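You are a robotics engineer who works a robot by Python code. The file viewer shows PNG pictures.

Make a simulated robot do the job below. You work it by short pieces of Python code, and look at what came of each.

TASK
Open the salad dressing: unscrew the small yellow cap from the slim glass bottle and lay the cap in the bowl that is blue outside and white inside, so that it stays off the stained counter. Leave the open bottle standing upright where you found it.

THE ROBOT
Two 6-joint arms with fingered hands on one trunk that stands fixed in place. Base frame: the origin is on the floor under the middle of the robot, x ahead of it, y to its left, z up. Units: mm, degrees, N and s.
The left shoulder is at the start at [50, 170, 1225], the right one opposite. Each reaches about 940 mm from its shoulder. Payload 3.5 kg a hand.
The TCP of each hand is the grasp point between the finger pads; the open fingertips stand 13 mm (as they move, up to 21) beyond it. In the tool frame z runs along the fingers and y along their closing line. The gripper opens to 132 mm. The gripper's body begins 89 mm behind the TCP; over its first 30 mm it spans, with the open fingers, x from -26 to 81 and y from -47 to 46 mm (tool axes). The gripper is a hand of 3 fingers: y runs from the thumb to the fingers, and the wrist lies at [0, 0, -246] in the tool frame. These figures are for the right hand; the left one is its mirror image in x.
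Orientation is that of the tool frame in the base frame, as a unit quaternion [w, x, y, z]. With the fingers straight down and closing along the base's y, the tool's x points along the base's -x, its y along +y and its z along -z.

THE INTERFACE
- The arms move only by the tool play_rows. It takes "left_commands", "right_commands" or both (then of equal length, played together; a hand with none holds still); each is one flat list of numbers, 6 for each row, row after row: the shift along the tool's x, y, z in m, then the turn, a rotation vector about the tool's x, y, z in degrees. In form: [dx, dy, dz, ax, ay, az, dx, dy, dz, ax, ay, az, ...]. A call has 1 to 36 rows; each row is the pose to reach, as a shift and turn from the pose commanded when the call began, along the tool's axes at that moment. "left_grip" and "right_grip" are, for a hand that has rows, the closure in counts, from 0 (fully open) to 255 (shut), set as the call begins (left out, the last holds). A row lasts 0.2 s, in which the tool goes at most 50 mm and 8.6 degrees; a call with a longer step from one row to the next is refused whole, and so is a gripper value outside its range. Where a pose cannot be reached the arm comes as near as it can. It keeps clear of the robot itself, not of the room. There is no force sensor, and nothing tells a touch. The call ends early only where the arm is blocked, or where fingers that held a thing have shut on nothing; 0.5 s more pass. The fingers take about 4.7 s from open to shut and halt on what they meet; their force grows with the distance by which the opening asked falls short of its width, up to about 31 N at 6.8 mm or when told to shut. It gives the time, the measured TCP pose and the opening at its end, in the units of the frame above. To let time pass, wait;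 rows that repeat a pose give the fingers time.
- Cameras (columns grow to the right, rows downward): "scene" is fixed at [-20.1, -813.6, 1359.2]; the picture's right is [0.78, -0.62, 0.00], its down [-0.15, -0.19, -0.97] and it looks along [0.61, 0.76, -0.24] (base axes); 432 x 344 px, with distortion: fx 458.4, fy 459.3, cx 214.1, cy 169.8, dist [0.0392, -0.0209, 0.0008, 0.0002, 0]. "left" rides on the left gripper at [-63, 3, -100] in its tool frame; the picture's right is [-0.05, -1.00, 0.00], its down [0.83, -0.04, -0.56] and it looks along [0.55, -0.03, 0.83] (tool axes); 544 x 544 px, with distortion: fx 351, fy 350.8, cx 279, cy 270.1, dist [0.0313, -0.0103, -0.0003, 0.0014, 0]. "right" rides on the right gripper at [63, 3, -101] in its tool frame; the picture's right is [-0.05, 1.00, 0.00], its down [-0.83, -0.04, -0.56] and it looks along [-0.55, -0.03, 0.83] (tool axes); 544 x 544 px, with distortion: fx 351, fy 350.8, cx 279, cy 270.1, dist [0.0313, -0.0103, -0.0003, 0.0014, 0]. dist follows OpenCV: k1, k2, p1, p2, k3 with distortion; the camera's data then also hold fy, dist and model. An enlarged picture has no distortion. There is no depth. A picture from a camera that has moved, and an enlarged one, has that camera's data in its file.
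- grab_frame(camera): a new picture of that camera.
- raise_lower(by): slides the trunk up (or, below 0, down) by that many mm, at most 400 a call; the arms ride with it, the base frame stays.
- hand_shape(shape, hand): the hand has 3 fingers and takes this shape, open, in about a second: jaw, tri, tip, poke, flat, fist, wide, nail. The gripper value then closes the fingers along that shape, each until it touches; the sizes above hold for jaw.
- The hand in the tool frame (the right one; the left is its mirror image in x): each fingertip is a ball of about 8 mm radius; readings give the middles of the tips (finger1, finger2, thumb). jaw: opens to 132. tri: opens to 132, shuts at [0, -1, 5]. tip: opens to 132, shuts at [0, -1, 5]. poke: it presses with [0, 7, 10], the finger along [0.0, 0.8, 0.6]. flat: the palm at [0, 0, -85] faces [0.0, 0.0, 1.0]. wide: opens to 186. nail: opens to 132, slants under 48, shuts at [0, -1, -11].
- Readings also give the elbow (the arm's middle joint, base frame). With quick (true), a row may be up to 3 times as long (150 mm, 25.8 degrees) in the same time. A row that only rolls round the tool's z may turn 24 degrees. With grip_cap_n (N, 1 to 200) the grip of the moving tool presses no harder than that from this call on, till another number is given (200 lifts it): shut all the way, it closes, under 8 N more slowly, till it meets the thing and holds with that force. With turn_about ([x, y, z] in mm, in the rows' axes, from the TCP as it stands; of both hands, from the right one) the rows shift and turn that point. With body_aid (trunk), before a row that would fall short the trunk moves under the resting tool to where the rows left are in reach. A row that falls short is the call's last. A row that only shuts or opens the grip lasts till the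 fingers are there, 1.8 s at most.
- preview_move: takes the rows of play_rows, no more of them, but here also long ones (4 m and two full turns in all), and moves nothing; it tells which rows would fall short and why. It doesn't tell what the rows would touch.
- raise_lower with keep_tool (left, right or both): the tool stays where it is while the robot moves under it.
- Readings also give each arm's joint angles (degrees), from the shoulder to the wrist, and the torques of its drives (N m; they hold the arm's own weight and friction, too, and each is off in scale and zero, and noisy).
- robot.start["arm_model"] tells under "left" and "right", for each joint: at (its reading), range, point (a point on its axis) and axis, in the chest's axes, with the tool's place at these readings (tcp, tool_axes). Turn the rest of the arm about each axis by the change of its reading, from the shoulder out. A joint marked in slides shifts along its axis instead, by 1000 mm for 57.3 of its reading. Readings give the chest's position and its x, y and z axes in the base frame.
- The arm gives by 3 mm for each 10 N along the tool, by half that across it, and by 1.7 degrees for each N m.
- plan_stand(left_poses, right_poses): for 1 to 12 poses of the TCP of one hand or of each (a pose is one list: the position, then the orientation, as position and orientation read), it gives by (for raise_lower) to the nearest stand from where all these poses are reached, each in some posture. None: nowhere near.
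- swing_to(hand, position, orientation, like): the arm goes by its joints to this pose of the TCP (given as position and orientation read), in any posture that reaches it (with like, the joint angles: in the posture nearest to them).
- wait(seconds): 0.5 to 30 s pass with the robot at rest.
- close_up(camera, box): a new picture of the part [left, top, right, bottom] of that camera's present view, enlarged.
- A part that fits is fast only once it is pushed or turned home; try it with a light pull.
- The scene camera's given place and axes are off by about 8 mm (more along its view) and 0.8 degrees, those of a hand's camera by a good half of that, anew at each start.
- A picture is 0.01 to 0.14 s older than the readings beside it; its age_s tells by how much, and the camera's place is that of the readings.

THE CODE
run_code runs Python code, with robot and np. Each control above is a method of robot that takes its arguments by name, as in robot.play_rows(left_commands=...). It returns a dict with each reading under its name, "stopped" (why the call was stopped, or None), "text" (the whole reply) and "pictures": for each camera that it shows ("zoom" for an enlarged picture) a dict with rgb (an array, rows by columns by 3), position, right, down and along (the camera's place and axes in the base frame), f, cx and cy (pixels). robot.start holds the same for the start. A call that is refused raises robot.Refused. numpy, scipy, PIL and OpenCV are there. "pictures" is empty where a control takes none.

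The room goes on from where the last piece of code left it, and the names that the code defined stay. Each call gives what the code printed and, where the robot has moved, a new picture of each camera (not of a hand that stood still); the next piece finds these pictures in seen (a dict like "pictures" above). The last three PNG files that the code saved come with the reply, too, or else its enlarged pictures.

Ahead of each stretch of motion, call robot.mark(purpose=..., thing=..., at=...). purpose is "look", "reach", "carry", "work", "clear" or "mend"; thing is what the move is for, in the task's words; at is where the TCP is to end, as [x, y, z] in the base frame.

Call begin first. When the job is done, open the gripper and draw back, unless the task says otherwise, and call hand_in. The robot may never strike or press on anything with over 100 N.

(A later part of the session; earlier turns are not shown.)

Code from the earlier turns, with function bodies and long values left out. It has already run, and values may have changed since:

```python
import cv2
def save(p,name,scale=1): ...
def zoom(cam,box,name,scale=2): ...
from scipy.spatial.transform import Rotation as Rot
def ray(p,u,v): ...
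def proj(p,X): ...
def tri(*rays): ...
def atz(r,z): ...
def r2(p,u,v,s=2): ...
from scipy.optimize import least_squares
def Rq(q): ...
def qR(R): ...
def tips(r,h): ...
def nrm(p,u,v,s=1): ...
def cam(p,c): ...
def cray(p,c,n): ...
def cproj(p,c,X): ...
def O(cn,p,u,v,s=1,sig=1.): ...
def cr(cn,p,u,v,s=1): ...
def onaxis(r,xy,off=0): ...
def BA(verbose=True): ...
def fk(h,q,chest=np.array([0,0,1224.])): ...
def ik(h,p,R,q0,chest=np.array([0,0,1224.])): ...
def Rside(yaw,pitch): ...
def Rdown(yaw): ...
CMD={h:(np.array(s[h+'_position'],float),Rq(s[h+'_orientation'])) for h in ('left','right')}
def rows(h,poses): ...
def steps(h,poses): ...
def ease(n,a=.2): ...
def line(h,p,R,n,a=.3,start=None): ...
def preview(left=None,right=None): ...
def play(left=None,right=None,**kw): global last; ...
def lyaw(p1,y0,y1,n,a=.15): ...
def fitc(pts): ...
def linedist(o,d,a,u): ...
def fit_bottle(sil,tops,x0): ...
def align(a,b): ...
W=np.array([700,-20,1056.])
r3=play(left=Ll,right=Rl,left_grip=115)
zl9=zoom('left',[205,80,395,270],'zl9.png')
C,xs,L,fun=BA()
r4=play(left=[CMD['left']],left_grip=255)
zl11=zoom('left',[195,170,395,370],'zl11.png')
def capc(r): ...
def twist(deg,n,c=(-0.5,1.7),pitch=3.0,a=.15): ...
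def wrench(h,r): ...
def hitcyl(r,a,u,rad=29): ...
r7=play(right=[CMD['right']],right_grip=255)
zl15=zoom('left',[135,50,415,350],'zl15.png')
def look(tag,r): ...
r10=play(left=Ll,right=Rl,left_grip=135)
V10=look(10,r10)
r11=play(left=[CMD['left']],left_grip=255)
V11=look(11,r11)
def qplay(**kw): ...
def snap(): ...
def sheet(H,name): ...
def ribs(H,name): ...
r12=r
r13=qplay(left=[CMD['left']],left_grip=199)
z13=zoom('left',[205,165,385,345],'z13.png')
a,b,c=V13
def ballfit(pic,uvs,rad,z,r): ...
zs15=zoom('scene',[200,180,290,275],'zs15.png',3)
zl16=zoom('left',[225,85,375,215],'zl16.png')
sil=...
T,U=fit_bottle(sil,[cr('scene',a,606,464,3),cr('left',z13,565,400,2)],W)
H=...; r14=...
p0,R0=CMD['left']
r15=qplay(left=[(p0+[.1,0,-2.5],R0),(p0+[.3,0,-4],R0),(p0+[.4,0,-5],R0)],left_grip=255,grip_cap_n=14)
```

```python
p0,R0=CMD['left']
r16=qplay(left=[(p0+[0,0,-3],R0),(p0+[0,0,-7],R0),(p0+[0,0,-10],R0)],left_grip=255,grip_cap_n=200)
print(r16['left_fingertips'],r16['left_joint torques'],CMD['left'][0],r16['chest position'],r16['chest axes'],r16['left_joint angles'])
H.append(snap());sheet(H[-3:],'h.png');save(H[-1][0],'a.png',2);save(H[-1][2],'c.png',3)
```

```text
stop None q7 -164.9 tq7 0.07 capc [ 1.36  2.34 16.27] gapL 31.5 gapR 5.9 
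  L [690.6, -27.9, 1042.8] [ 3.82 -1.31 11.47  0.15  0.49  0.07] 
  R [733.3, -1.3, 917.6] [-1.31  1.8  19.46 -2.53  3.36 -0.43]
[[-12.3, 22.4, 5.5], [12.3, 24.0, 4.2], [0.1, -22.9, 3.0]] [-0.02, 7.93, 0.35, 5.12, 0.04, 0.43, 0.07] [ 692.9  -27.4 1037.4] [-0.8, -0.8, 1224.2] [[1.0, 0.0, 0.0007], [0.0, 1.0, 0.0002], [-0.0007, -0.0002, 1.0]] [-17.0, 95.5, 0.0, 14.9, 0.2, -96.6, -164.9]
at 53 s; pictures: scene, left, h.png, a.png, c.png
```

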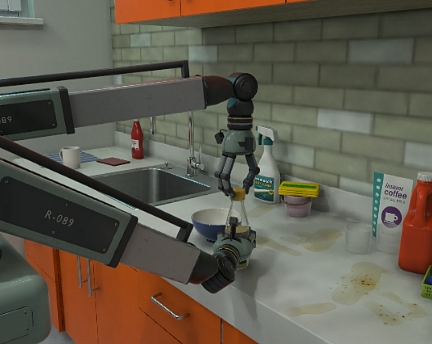

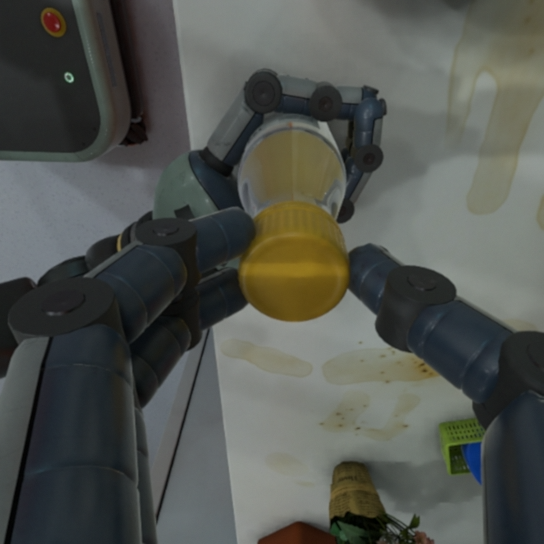

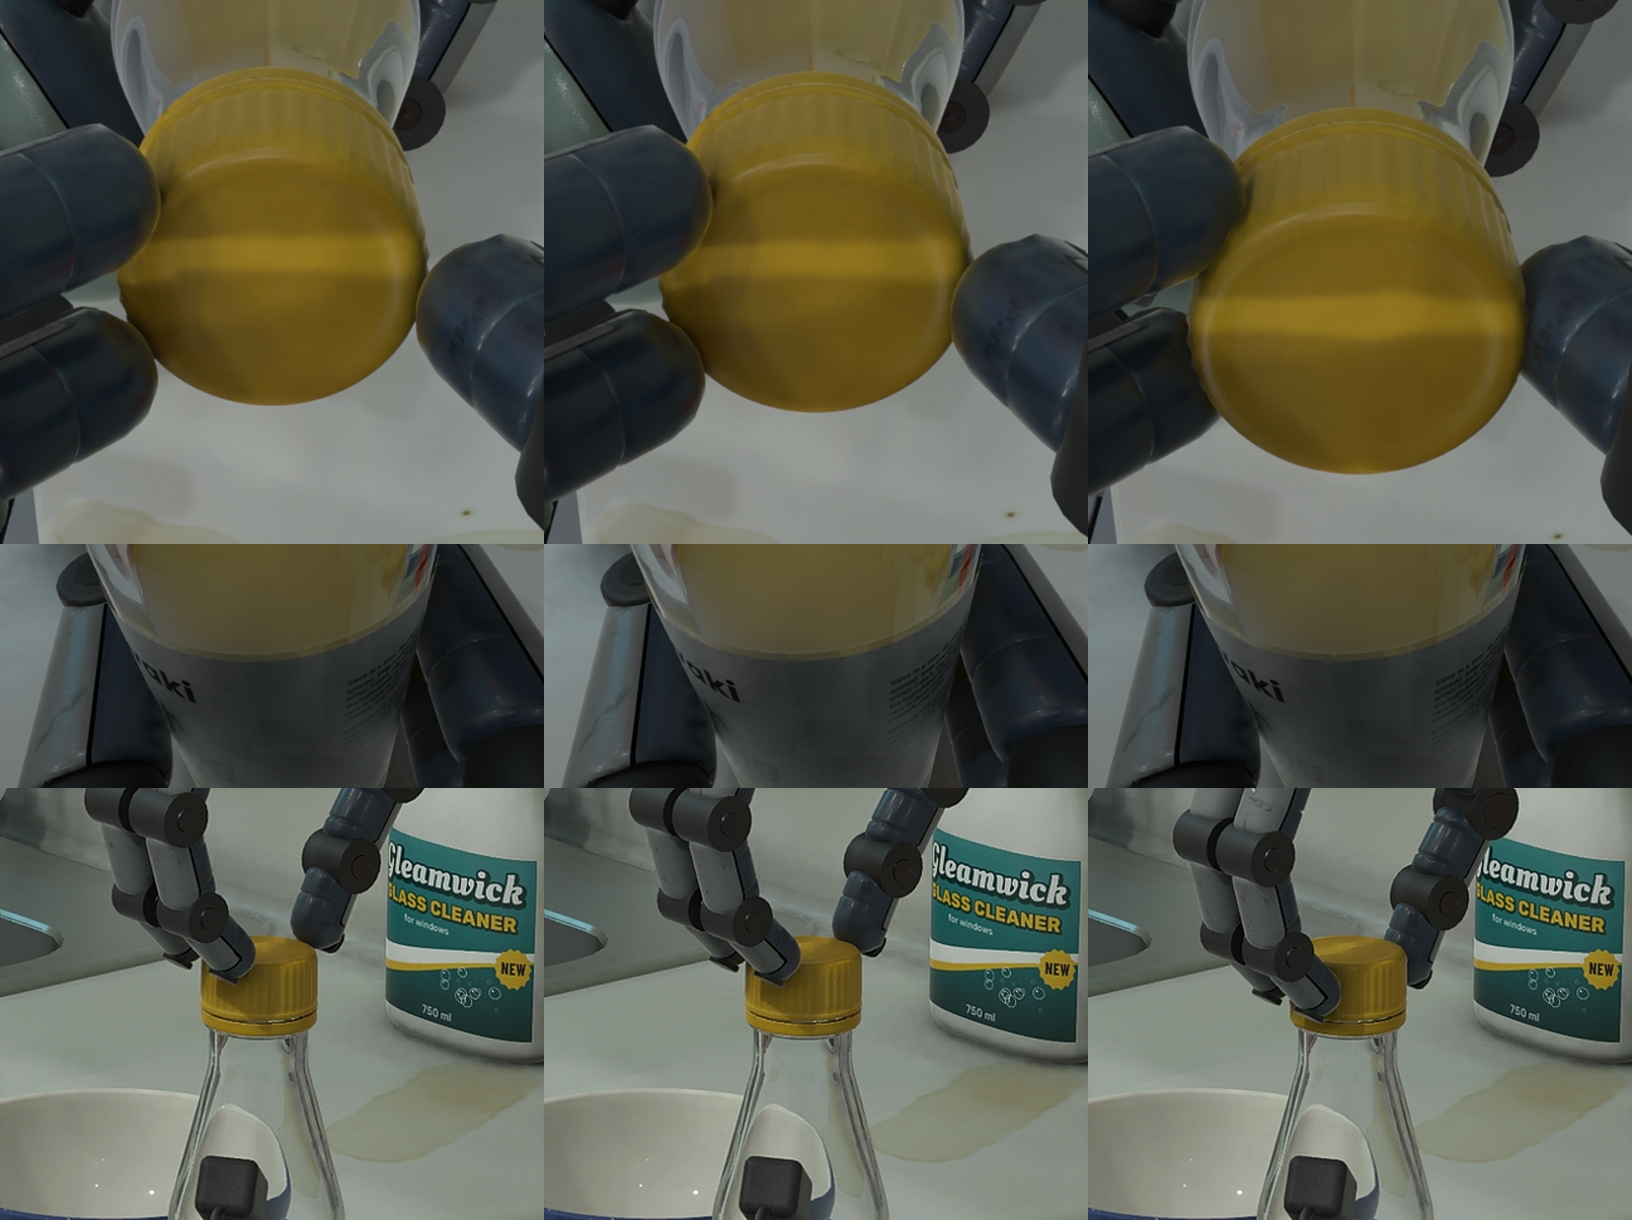

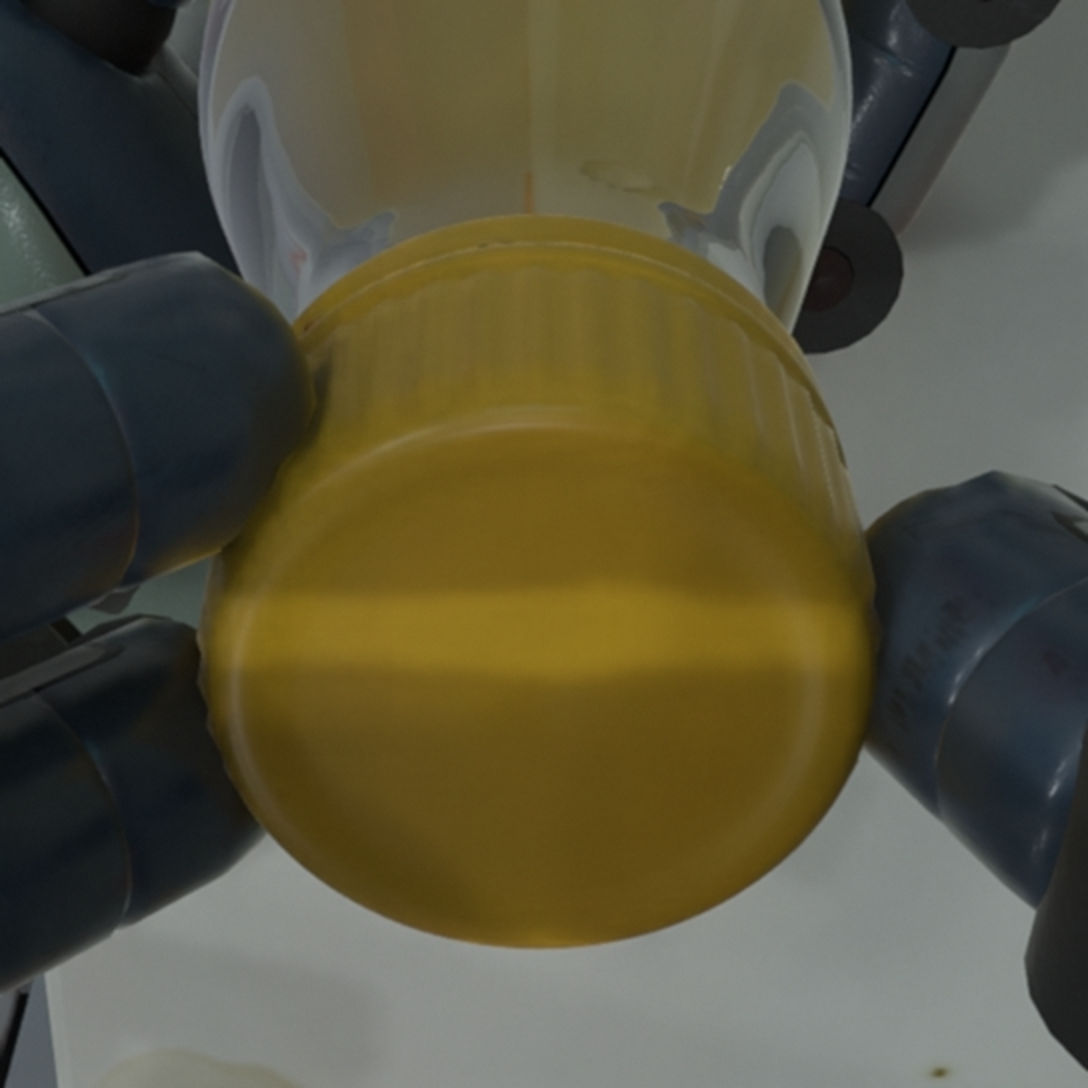

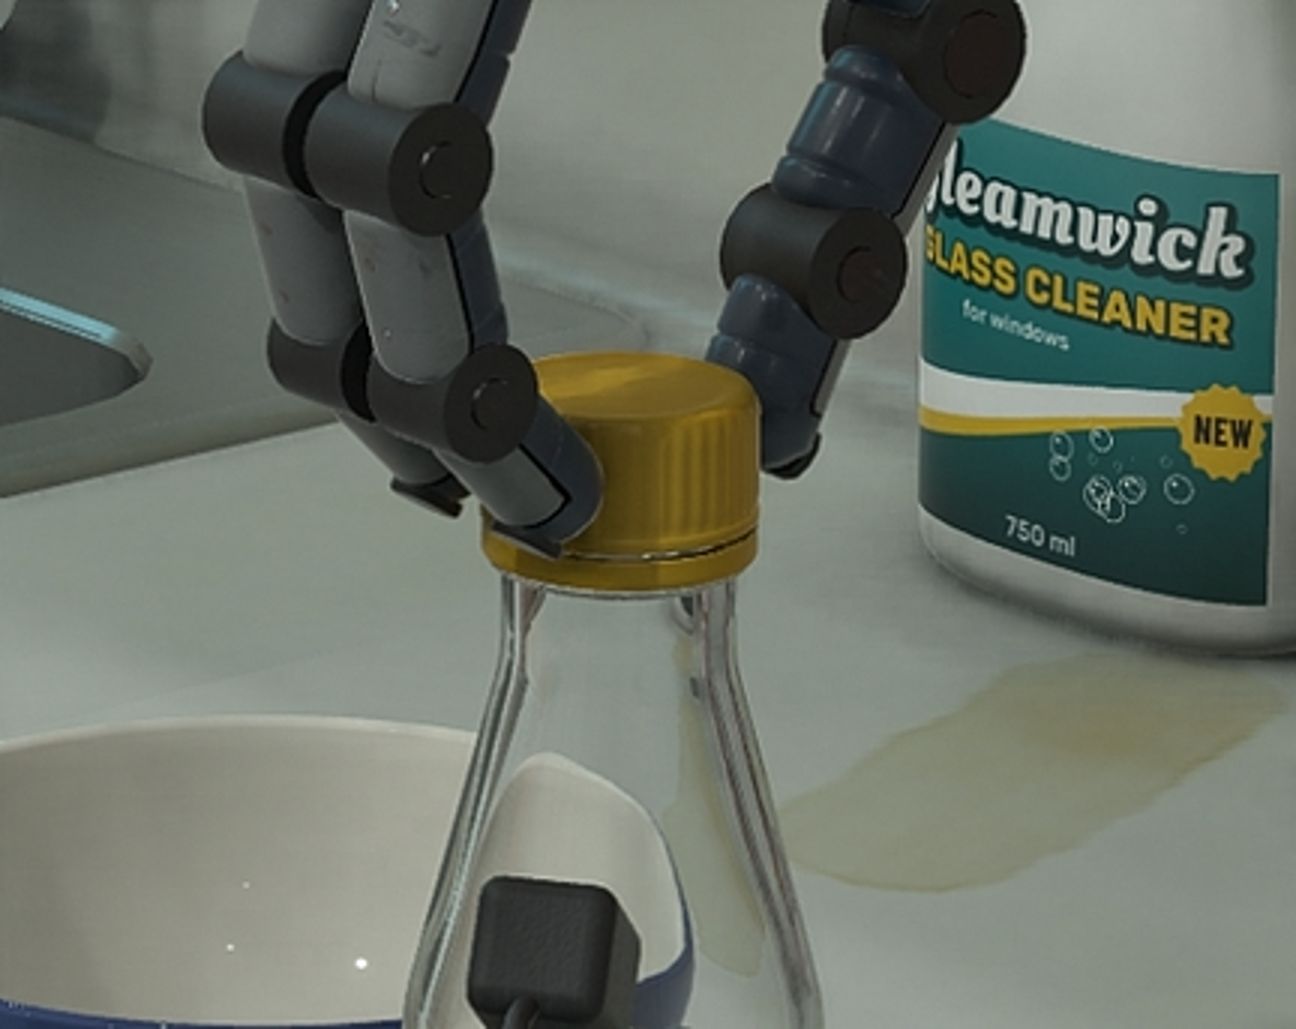

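```python
def capfit(pic,r,ztop=1046.5):
    hsv=cv2.cvtColor(pic['rgb'],cv2.COLOR_RGB2HSV).astype(float);rgb=pic['rgb'].astype(float)
    m=cv2.GaussianBlur((rgb[...,0]-rgb[...,2]),(0,0),.8)
    pts=[]
    for u in range(175,385,6):
        col=m[:,u];vs=np.where(col>55)[0]
        if len(vs)==0: continue
        v=vs.max();hi=np.median(col[v-10:v-4]);lo=np.median(col[v+5:v+10]);th=(hi+lo)/2
        k=v-5
        while col[k]>th:k+=1
        pts.append((u,k-1+(col[k-1]-th)/(col[k-1]-col[k])))
    X=np.array([atz(cr('left',pic,u,v),ztop-2.2) for u,v in pts])
    so=least_squares(lambda c:np.linalg.norm(X[:,:2]-c,axis=1)-17.9,np.array(r['left_position'][:2]),loss='soft_l1',f_scale=.1)
    Rm=Rq(r['left_orientation']);pm=np.array(r['left_position'])
    return so.x,Rm.T@(np.array([*so.x,pm[2]-4.5])-pm),float(np.abs(so.fun).max())
print('r13',capfit(z13,r13));print('r14',capfit(H[0][0],r14),capc(r14));print('r15',capfit(H[1][0],r15),capc(r15));print('r16',capfit(H[2][0],r16),capc(r16))
print('r4',capfit(zl11,r4,1056),capc(r4));print('r11',capfit(V11[1],r11),capc(r11))
```

```text
r13 (array([688.93, -27.97]), array([-5.77,  1.38,  4.54]), 0.12524314281363402)
r14 (array([689.19, -27.79]), array([0.75, 1.39, 4.53]), 5.098585881044595) [ 0.09  1.13 16.44]
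r15 (array([687.1 , -29.48]), array([1.81, 3.74, 4.58]), 6.361003448392273) [ 1.1   1.88 15.49]
r16 (array([688.68, -28.78]), array([0.95, 1.81, 4.53]), 0.12788028842552635) [ 1.36  2.34 16.27]
r4 (array([697.43, -24.58]), array([1.99, 2.58, 4.5 ]), 0.114149472535086) [-0.55  2.27 15.28]
r11 (array([686.7, -29.6]), array([-4.4 ,  2.56,  4.51]), 0.25084215155898804) [-4.59  1.85 15.29]
at 53 s; pictures: none, as the robot has not moved
```

```python
robot.mark(purpose='mend',thing='small yellow cap: regrip its side with full squeeze',at=[691,-29,1041])
p1=np.array([692.6,-29.2,1040.4])
r17=qplay(left=line('left',p1,Rdown(-272),3),left_grip=178,grip_cap_n=200)
print(r17['left_fingertips'],Rq(r17['left_orientation'])[:,2]*57.3)
H=[snap()];print(capfit(H[-1][0],r17));save(H[-1][0],'a.png',2)
```

```text
stop None q7 -164.6 tq7 0.08 capc [ 0.92  1.72 20.75] gapL 39.3 gapR 6.3 
  L [691.4, -28.8, 1041.8] [ 1.04 -0.45 19.12  0.05  0.23  0.08] 
  R [733.3, -1.3, 917.6] [ 0.42  1.27 19.24 -2.59  3.56 -0.14]
[[-12.2, 27.3, 5.0], [12.8, 27.9, 5.4], [-0.2, -28.0, 3.7]] [  0.08   0.24 -57.3 ]
(array([689.21, -29.67]), array([0.96, 2.17, 4.49]), 0.09261066821480313)
at 54 s; pictures: scene, right, left, a.png
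```

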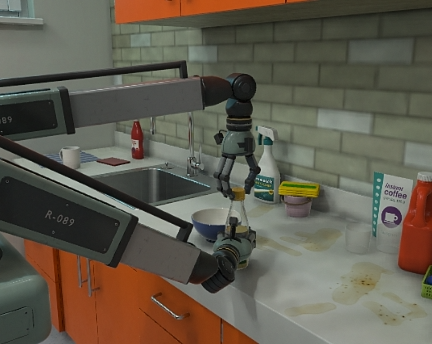

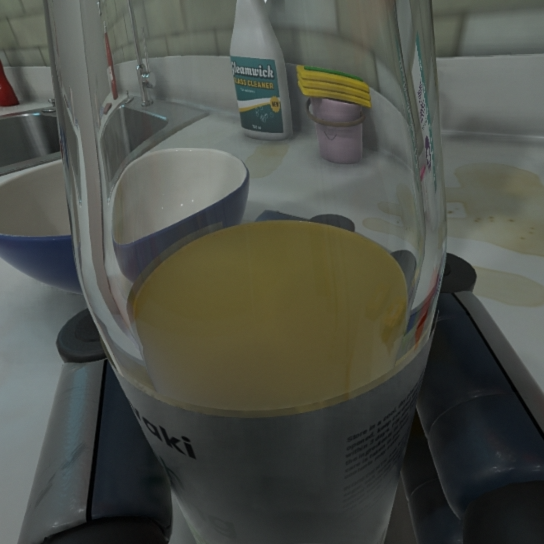

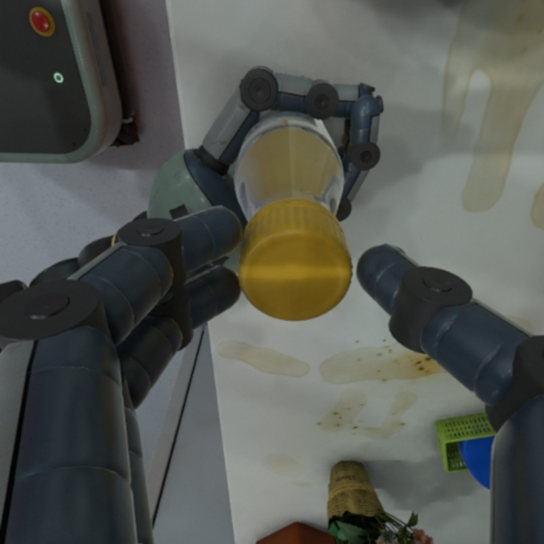

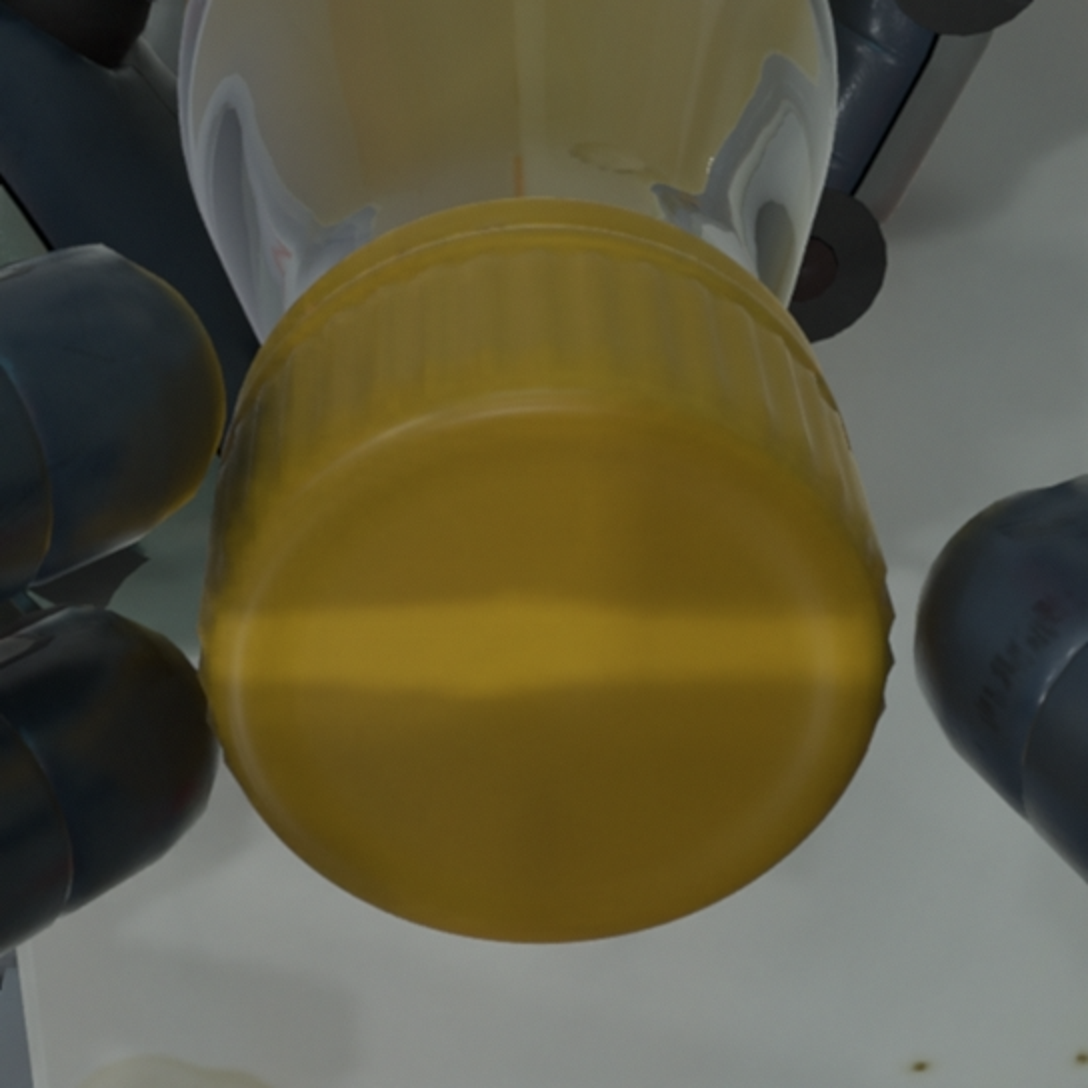

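```python
def cap3(pic,r,ul,ur,vb,s=2):
    Rm=Rq(r['left_orientation']);pm=np.array(r['left_position']);th=np.linspace(0,2*np.pi,720)
    def f(x):
        X=pm+(x+18.04*np.stack([np.cos(th),np.sin(th),0*th],1))@Rm.T
        n=cproj(pic,C['left'],X);u=(n[:,0]*pic['f']+pic['cx']+.5)*s-.5;v=(n[:,1]*pic['f']+pic['cy']+.5)*s-.5
        return [u.min()-ul,u.max()-ur,v.max()-vb]
    x=least_squares(f,[0,2,-4.]).x;return x,(pm+Rm@x)+[0,0,2.5]
print('r3',cap3(zl9,r3,308,807,1041));print('r10',cap3(V10[1],r10,480,793,783))
print('r4',cap3(zl11,r4,215,858,876),capc(r4));print('r7',cap3(zl15,r7,406,810,1051),capc(r7));print('r11',cap3(V11[1],r11,409,840,966),capc(r11))
print('r17',cap3(H[-1][0],r17,200,893,943))
print('r16~',cap3(H[-1][0],r17,201,877,948)[0],capc(r16));print('r12~',cap3(H[-1][0],r17,200,928,892)[0],capc(r12))
```

```text
r3 (array([ 1.32, -1.58, 38.38]), array([ 700.22,  -21.47, 1056.71]))
r10 (array([ 3.53, -0.25, 38.73]), array([ 688.35,  -31.14, 1047.97]))
r4 (array([ 0.71,  2.94, -6.91]), array([ 697.15,  -23.32, 1057.62])) [-0.55  2.27 15.28]
r7 (array([ 7.18,  3.39, -2.66]), array([ 703.75,  -24.05, 1055.36])) [ 5.81  2.41 15.54]
r11 (array([-3.84,  2.68, -4.01]), array([ 686.56,  -30.19, 1046.12])) [-4.59  1.85 15.29]
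r17 (array([-0.27,  2.37, -3.87]), array([ 689.03,  -28.47, 1048.17]))
r16~ [ 1.85  2.55 -1.96] [ 1.36  2.34 16.27]
r12~ [-6.18  2.03 -6.3 ] [-5.13  1.71 15.26]
at 54 s; pictures: none, as the robot has not moved
```

```python
p1=CMD['left'][0]+[0,-1.8,-0.7]
r=qplay(left=[(p1,CMD['left'][1])])
h=snap();print(capfit(h[0],r));save(h[0],'a0.png',2)
r18=qplay(left=[CMD['left']],left_grip=255)
print(r18['left_fingertips'])
H=[snap()];print(capfit(H[-1][0],r18));save(H[-1][0],'a.png',2)
```

```text
stop None q7 -164.5 tq7 0.04 capc [-0.81  1.85 20.85] gapL 40.3 gapR 6.3 
  L [691.5, -30.3, 1041.6] [ 1.44 -0.25 18.04 -0.07  0.31  0.04] 
  R [733.3, -1.3, 917.5] [ 0.26  1.44 19.04 -2.58  3.51 -0.24]
(array([689.4 , -27.82]), array([-2.39,  2.18,  4.51]), 0.10844810484971745)
stop None q7 -164.5 tq7 0.07 capc [-0.72  1.57 15.78] gapL 31.1 gapR 6.4 
  L [691.5, -30.3, 1041.1] [ 2.66 -0.76 19.55  0.12  0.61  0.07] 
  R [733.5, -1.2, 917.5] [ 0.44  1.49 18.87 -2.57  3.49 -0.24]
[[-12.0, 22.5, 4.9], [12.4, 21.4, 5.1], [0.0, -23.2, 2.9]]
(array([689.68, -27.66]), array([-2.57,  1.91,  4.51]), 0.09575417568633782)
at 57 s; pictures: scene, right, left, a0.png, a.png
```

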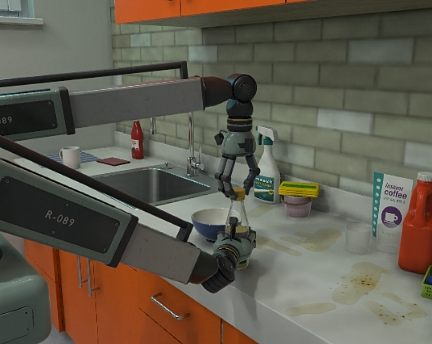

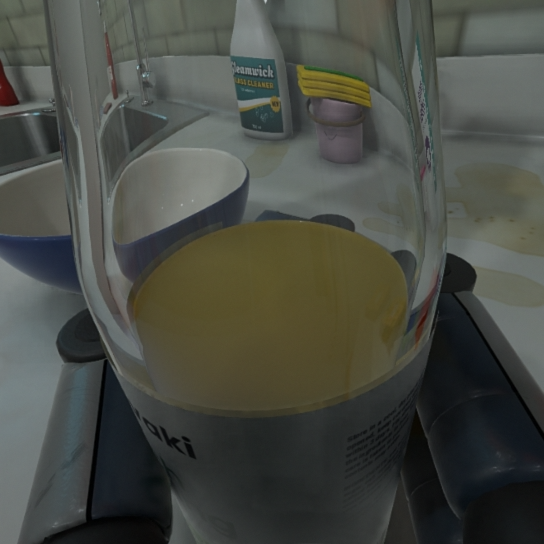

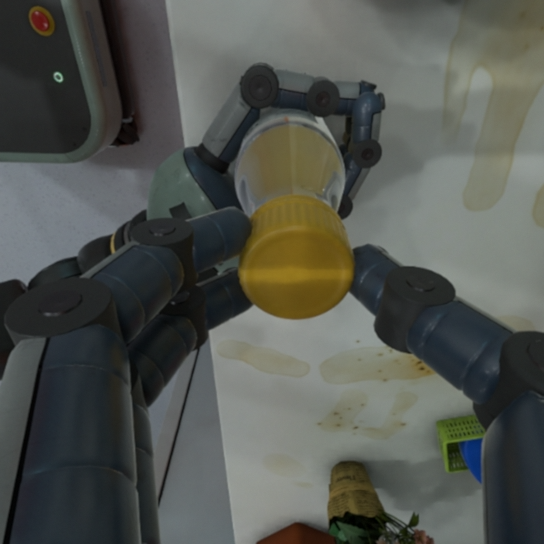

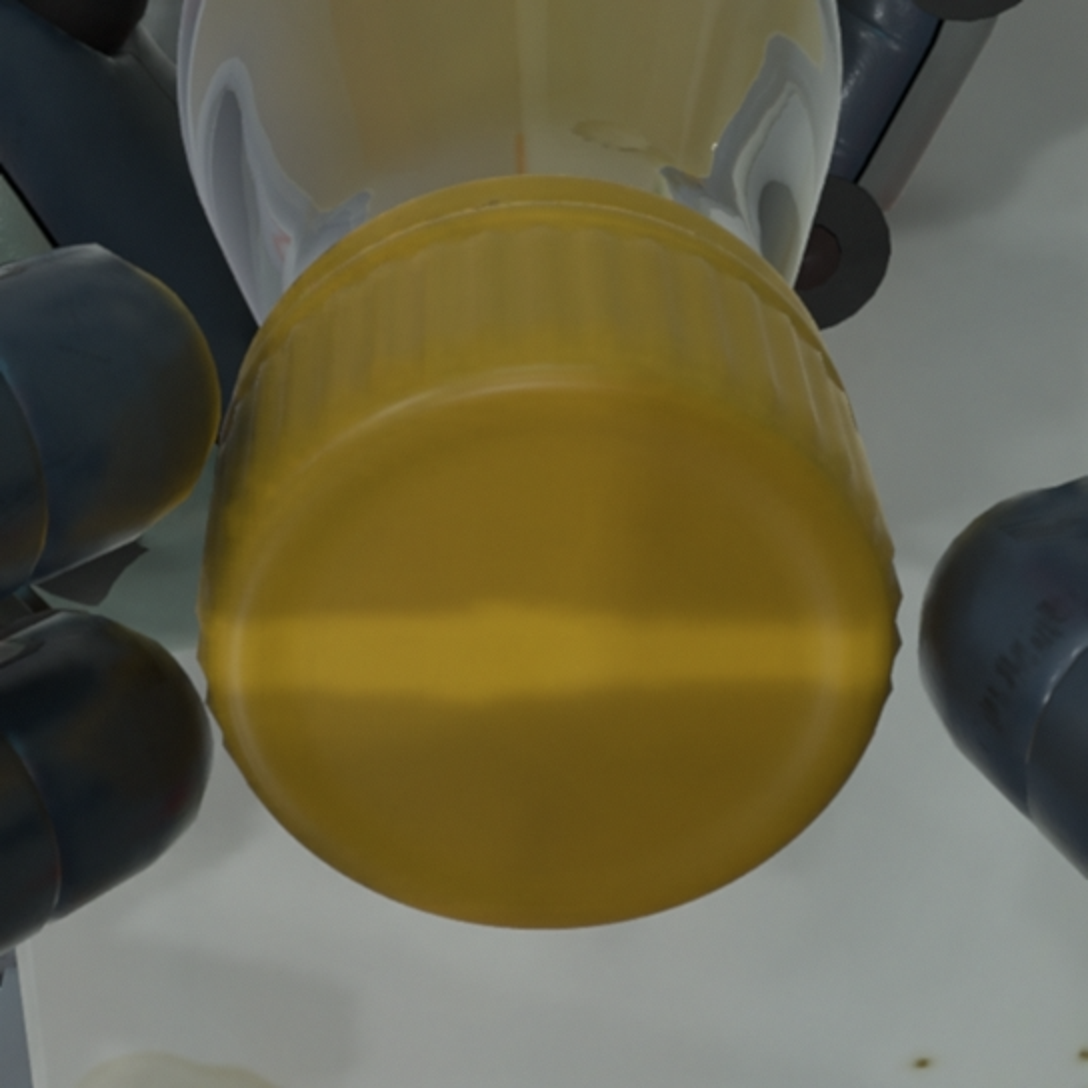

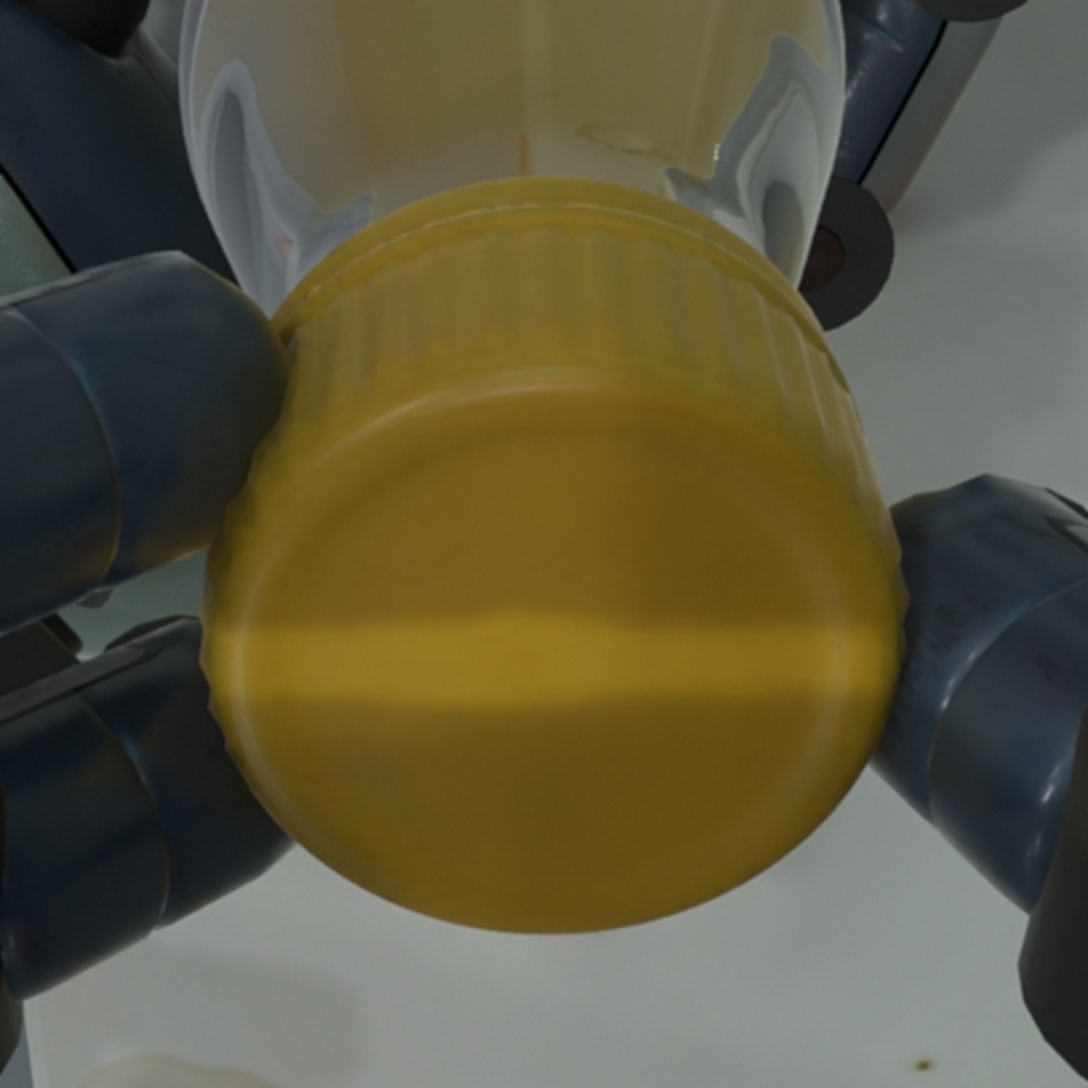

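```python
print(cap3(H[-1][0],r18,201,908,934))
robot.mark(purpose='work',thing='unscrew the small yellow cap',at=[690,-29,1042])
r19=qplay(left=twist(20,3,c=(-2.2,2.0),pitch=2,a=.15));H.append(snap())
print(r19['left_fingertips'],r19['right_fingertips'],capfit(H[-1][0],r19))
sheet(H[-3:],'h.png');ribs(H[-3:],'ribs.png')
```

```text
(array([-3.43,  2.08, -4.17]), array([ 689.52,  -26.83, 1047.79]))
stop None q7 -145.6 tq7 0.78 capc [-2.92  1.78 14.62] gapL 30.8 gapR 6.4 
  L [693.4, -30.0, 1040.9] [ 0.88  0.19 19.    0.04  0.12  0.78] 
  R [734.9, 1.5, 917.3] [-0.1  -0.78 18.08 -2.49  3.48 -0.44]
[[-12.0, 22.5, 4.9], [12.1, 18.7, 3.1], [-0.4, -21.7, 3.1]] [[12.2, -4.2, -0.2], [-11.4, -4.5, 0.2], [0.1, -8.9, -0.9]] (array([690.37, -27.51]), array([-3.26,  2.19,  4.49]), 0.11099720156752468)
at 58 s; pictures: scene, right, left, h.png, ribs.png
```

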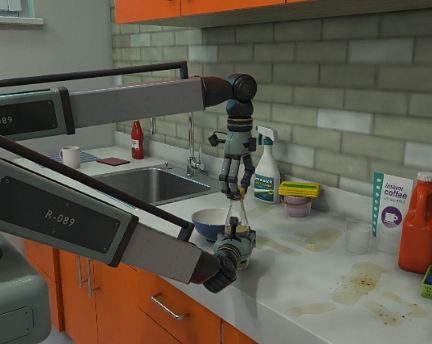

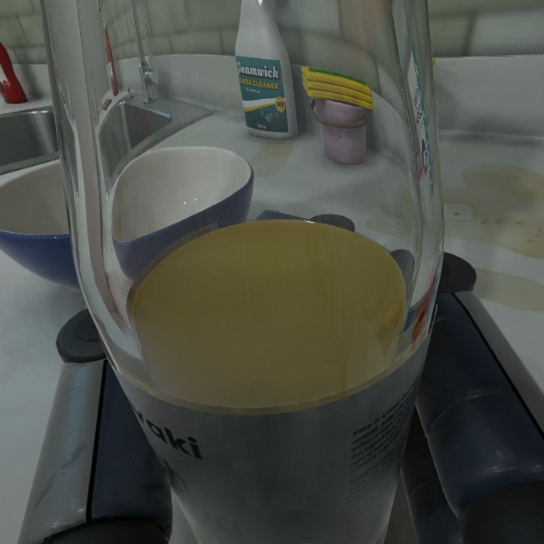

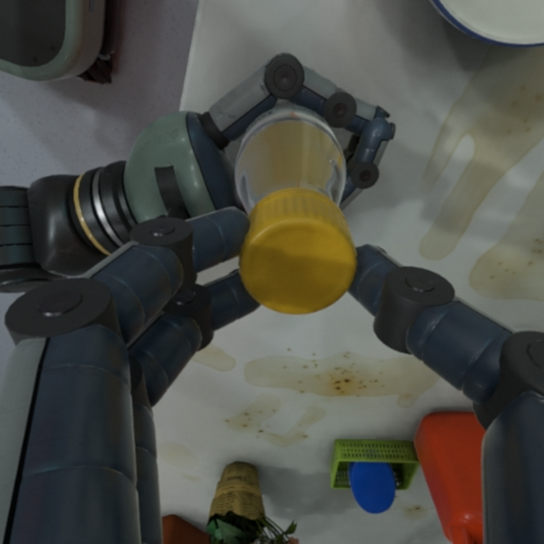

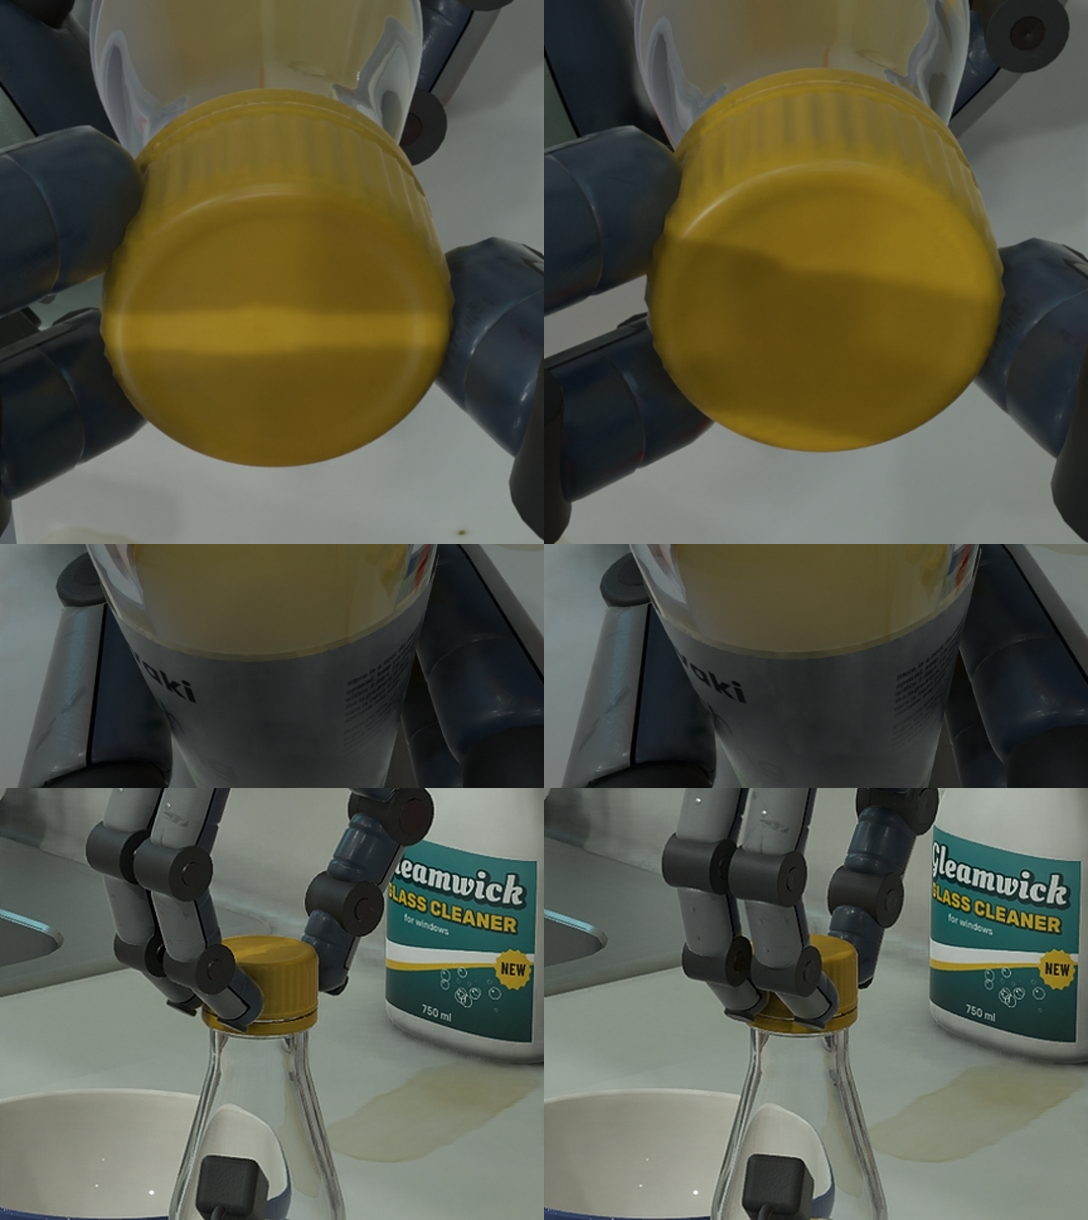

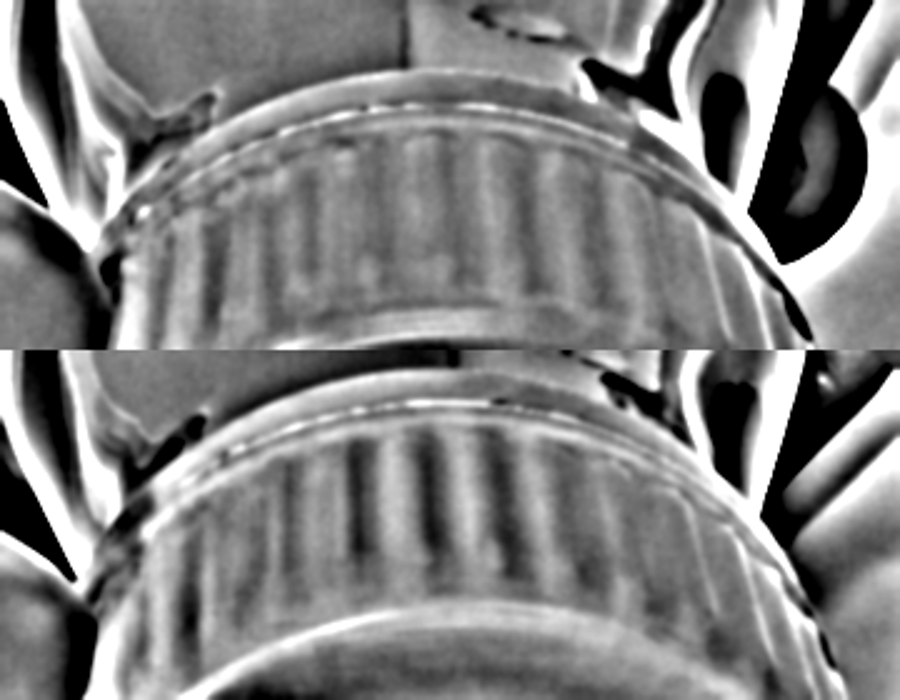

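```python
from scipy.ndimage import map_coordinates
def unwrap(pic,r,c,rad=17.9):
    Rm=Rq(r['left_orientation']);pm=np.array(r['left_position'])
    th=np.radians(np.arange(70,290,.2))
    rowsl=[(rr,0.) for rr in np.arange(20,16.5,-.05)]+[(rad,dz) for dz in np.arange(0,20,.15)]
    X=np.array([np.stack([c[0]+rr*np.cos(th),c[1]+rr*np.sin(th),c[2]+dz+0*th],1) for rr,dz in rowsl])@Rm.T+pm
    n=cproj(pic,C['left'],X);u=n[...,0]*pic['f']+pic['cx'];v=n[...,1]*pic['f']+pic['cy']
    im=np.stack([map_coordinates(pic['rgb'][...,k].astype(float),[v,u],order=3) for k in range(3)],-1)
    low=im[70:];g=low[...,:2].mean(2);g=cv2.GaussianBlur(g,(0,0),2)-cv2.GaussianBlur(g,(0,0),sigmaX=22,sigmaY=2)
    im[70:]=np.clip(128+g*18,0,255)[...,None]
    return np.clip(im,0,255).astype(np.uint8)
c18=cap3(H[0][0],r18,201,908,934)[0];c19=cap3(H[1][0],r19,203,921,903)[0];print(c18,c19)
save(np.vstack([unwrap(H[0][0],r18,c18),unwrap(H[1][0],r19,c19)]),'unw.png',1.5)
save(H[1][0],'a.png',2)
save(np.hstack([H[0][2]['rgb'][100:220,150:280],H[1][2]['rgb'][100:220,150:280]]),'c.png',6)
```

```text
[-3.43  2.08 -4.17] [-4.52  2.45 -4.76]
at 58 s; pictures: unw.png, a.png, c.png
```

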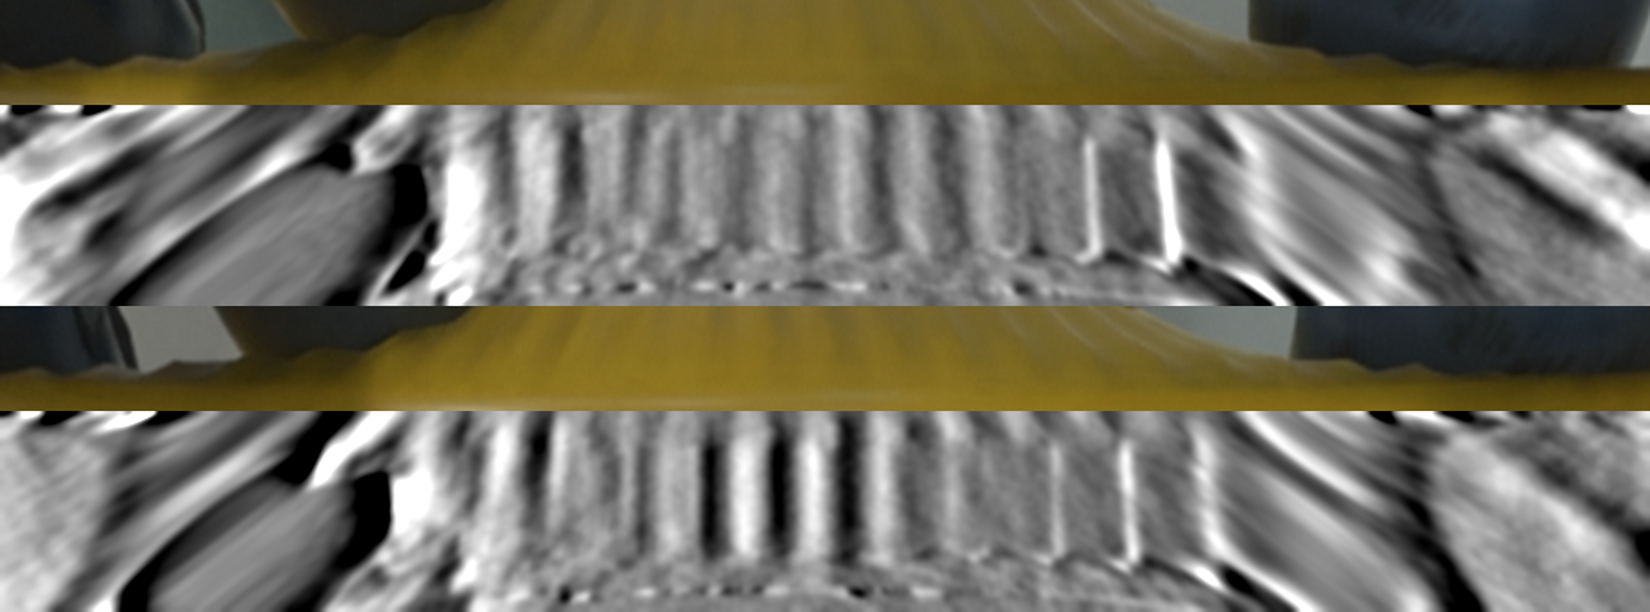

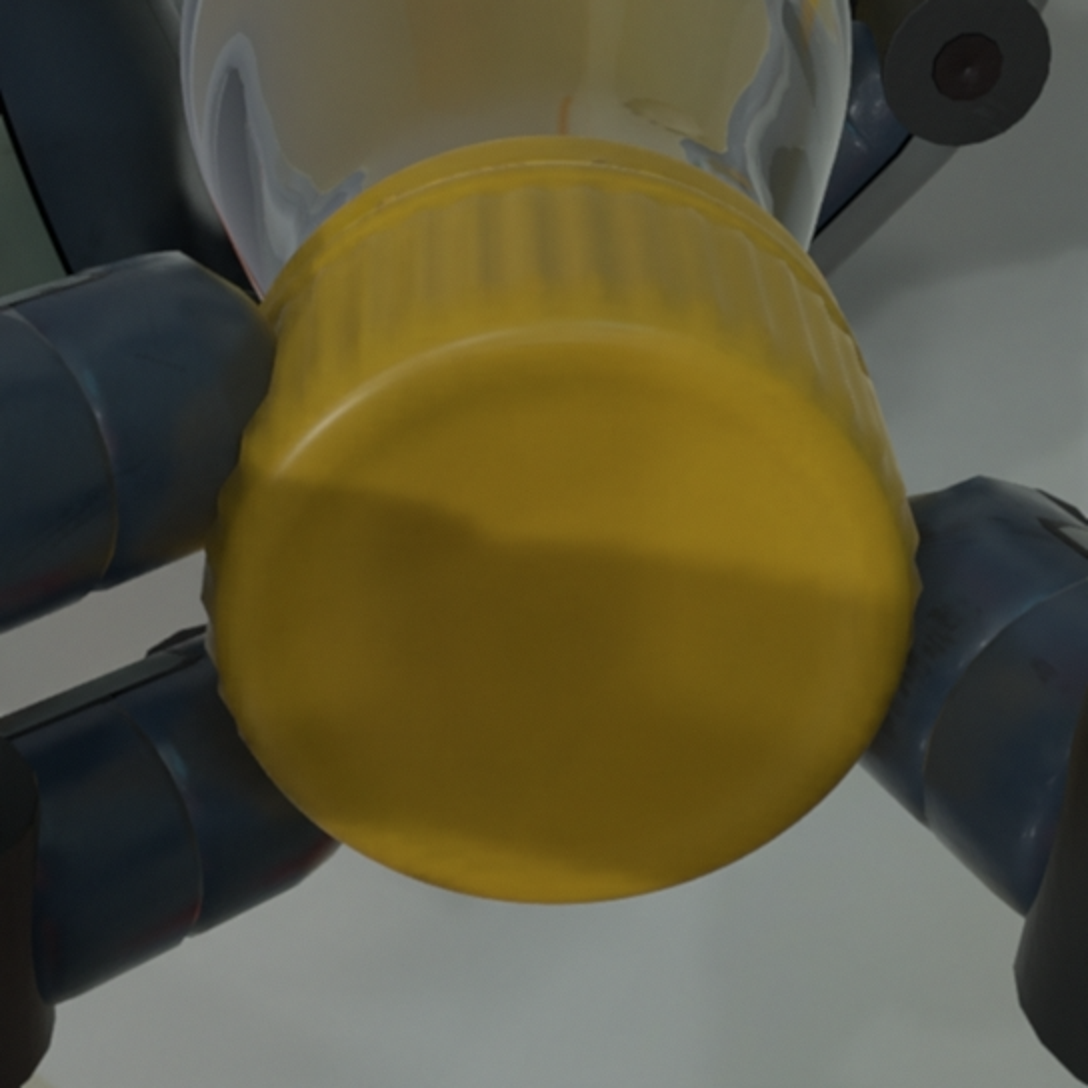

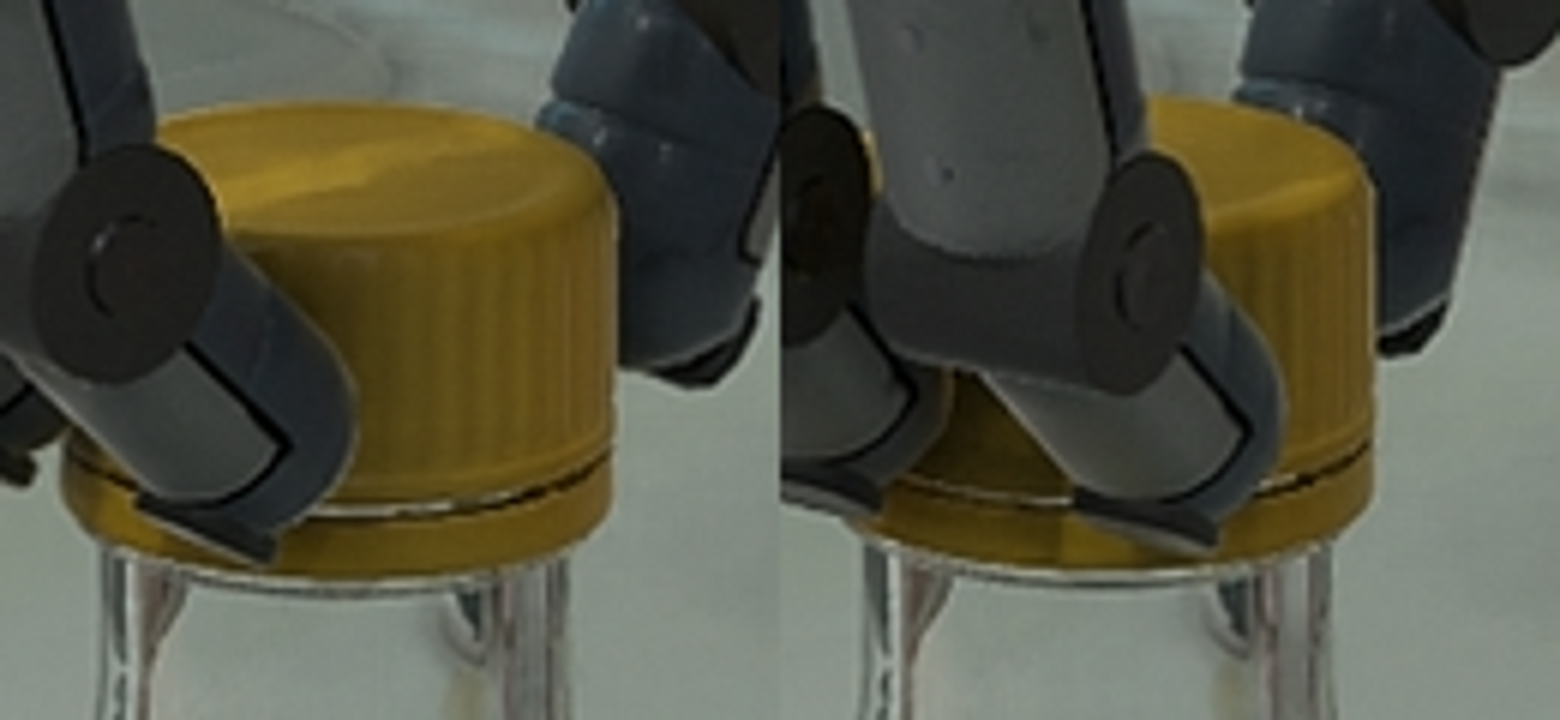

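```python
p0,R0=CMD['left']
Rz=lambda d:Rot.from_euler('z',d,degrees=True).as_matrix()
capw=p0+R0@np.array([-2.2,2,0])
p1=capw-Rz(20)@R0@np.array([-1.0,2,0])
print(p1-p0)
try:
    r20=qplay(left=[(p1,R0),(p1,Rz(41)@R0)],quick=True)
except robot.Refused as e:
    print(e)
    r20=qplay(left=[(p1,R0),(p1,Rz(20.5)@R0),(p1,Rz(41)@R0)])
H.append(snap())
print(r20['left_fingertips'],r20['right_fingertips'],capfit(H[-1][0],r20))
sheet(H[-3:],'h.png');save(H[-1][0],'a.png',2)
```

```text
[-0.39  1.92  0.  ]
row 2 steps farther than a row can; nothing moved
stop None q7 -103.9 tq7 0.14 capc [-4.31  1.98 15.  ] gapL 30.4 gapR 6.4 
  L [693.0, -27.4, 1041.7] [-1.83  0.69 16.81 -0.07 -0.18  0.14] 
  R [733.1, -1.7, 917.9] [ 1.47  1.2  18.13 -2.37  3.37 -0.6 ]
[[-11.6, 23.8, 5.1], [12.1, 18.1, 3.3], [-0.4, -21.7, 3.1]] [[12.2, -4.2, -0.2], [-11.4, -4.5, 0.2], [0.1, -8.9, -0.9]] (array([687.39, -26.95]), array([-5.04,  2.51,  4.5 ]), 0.12156036152643068)
at 59 s; pictures: scene, right, left, h.png, a.png
```

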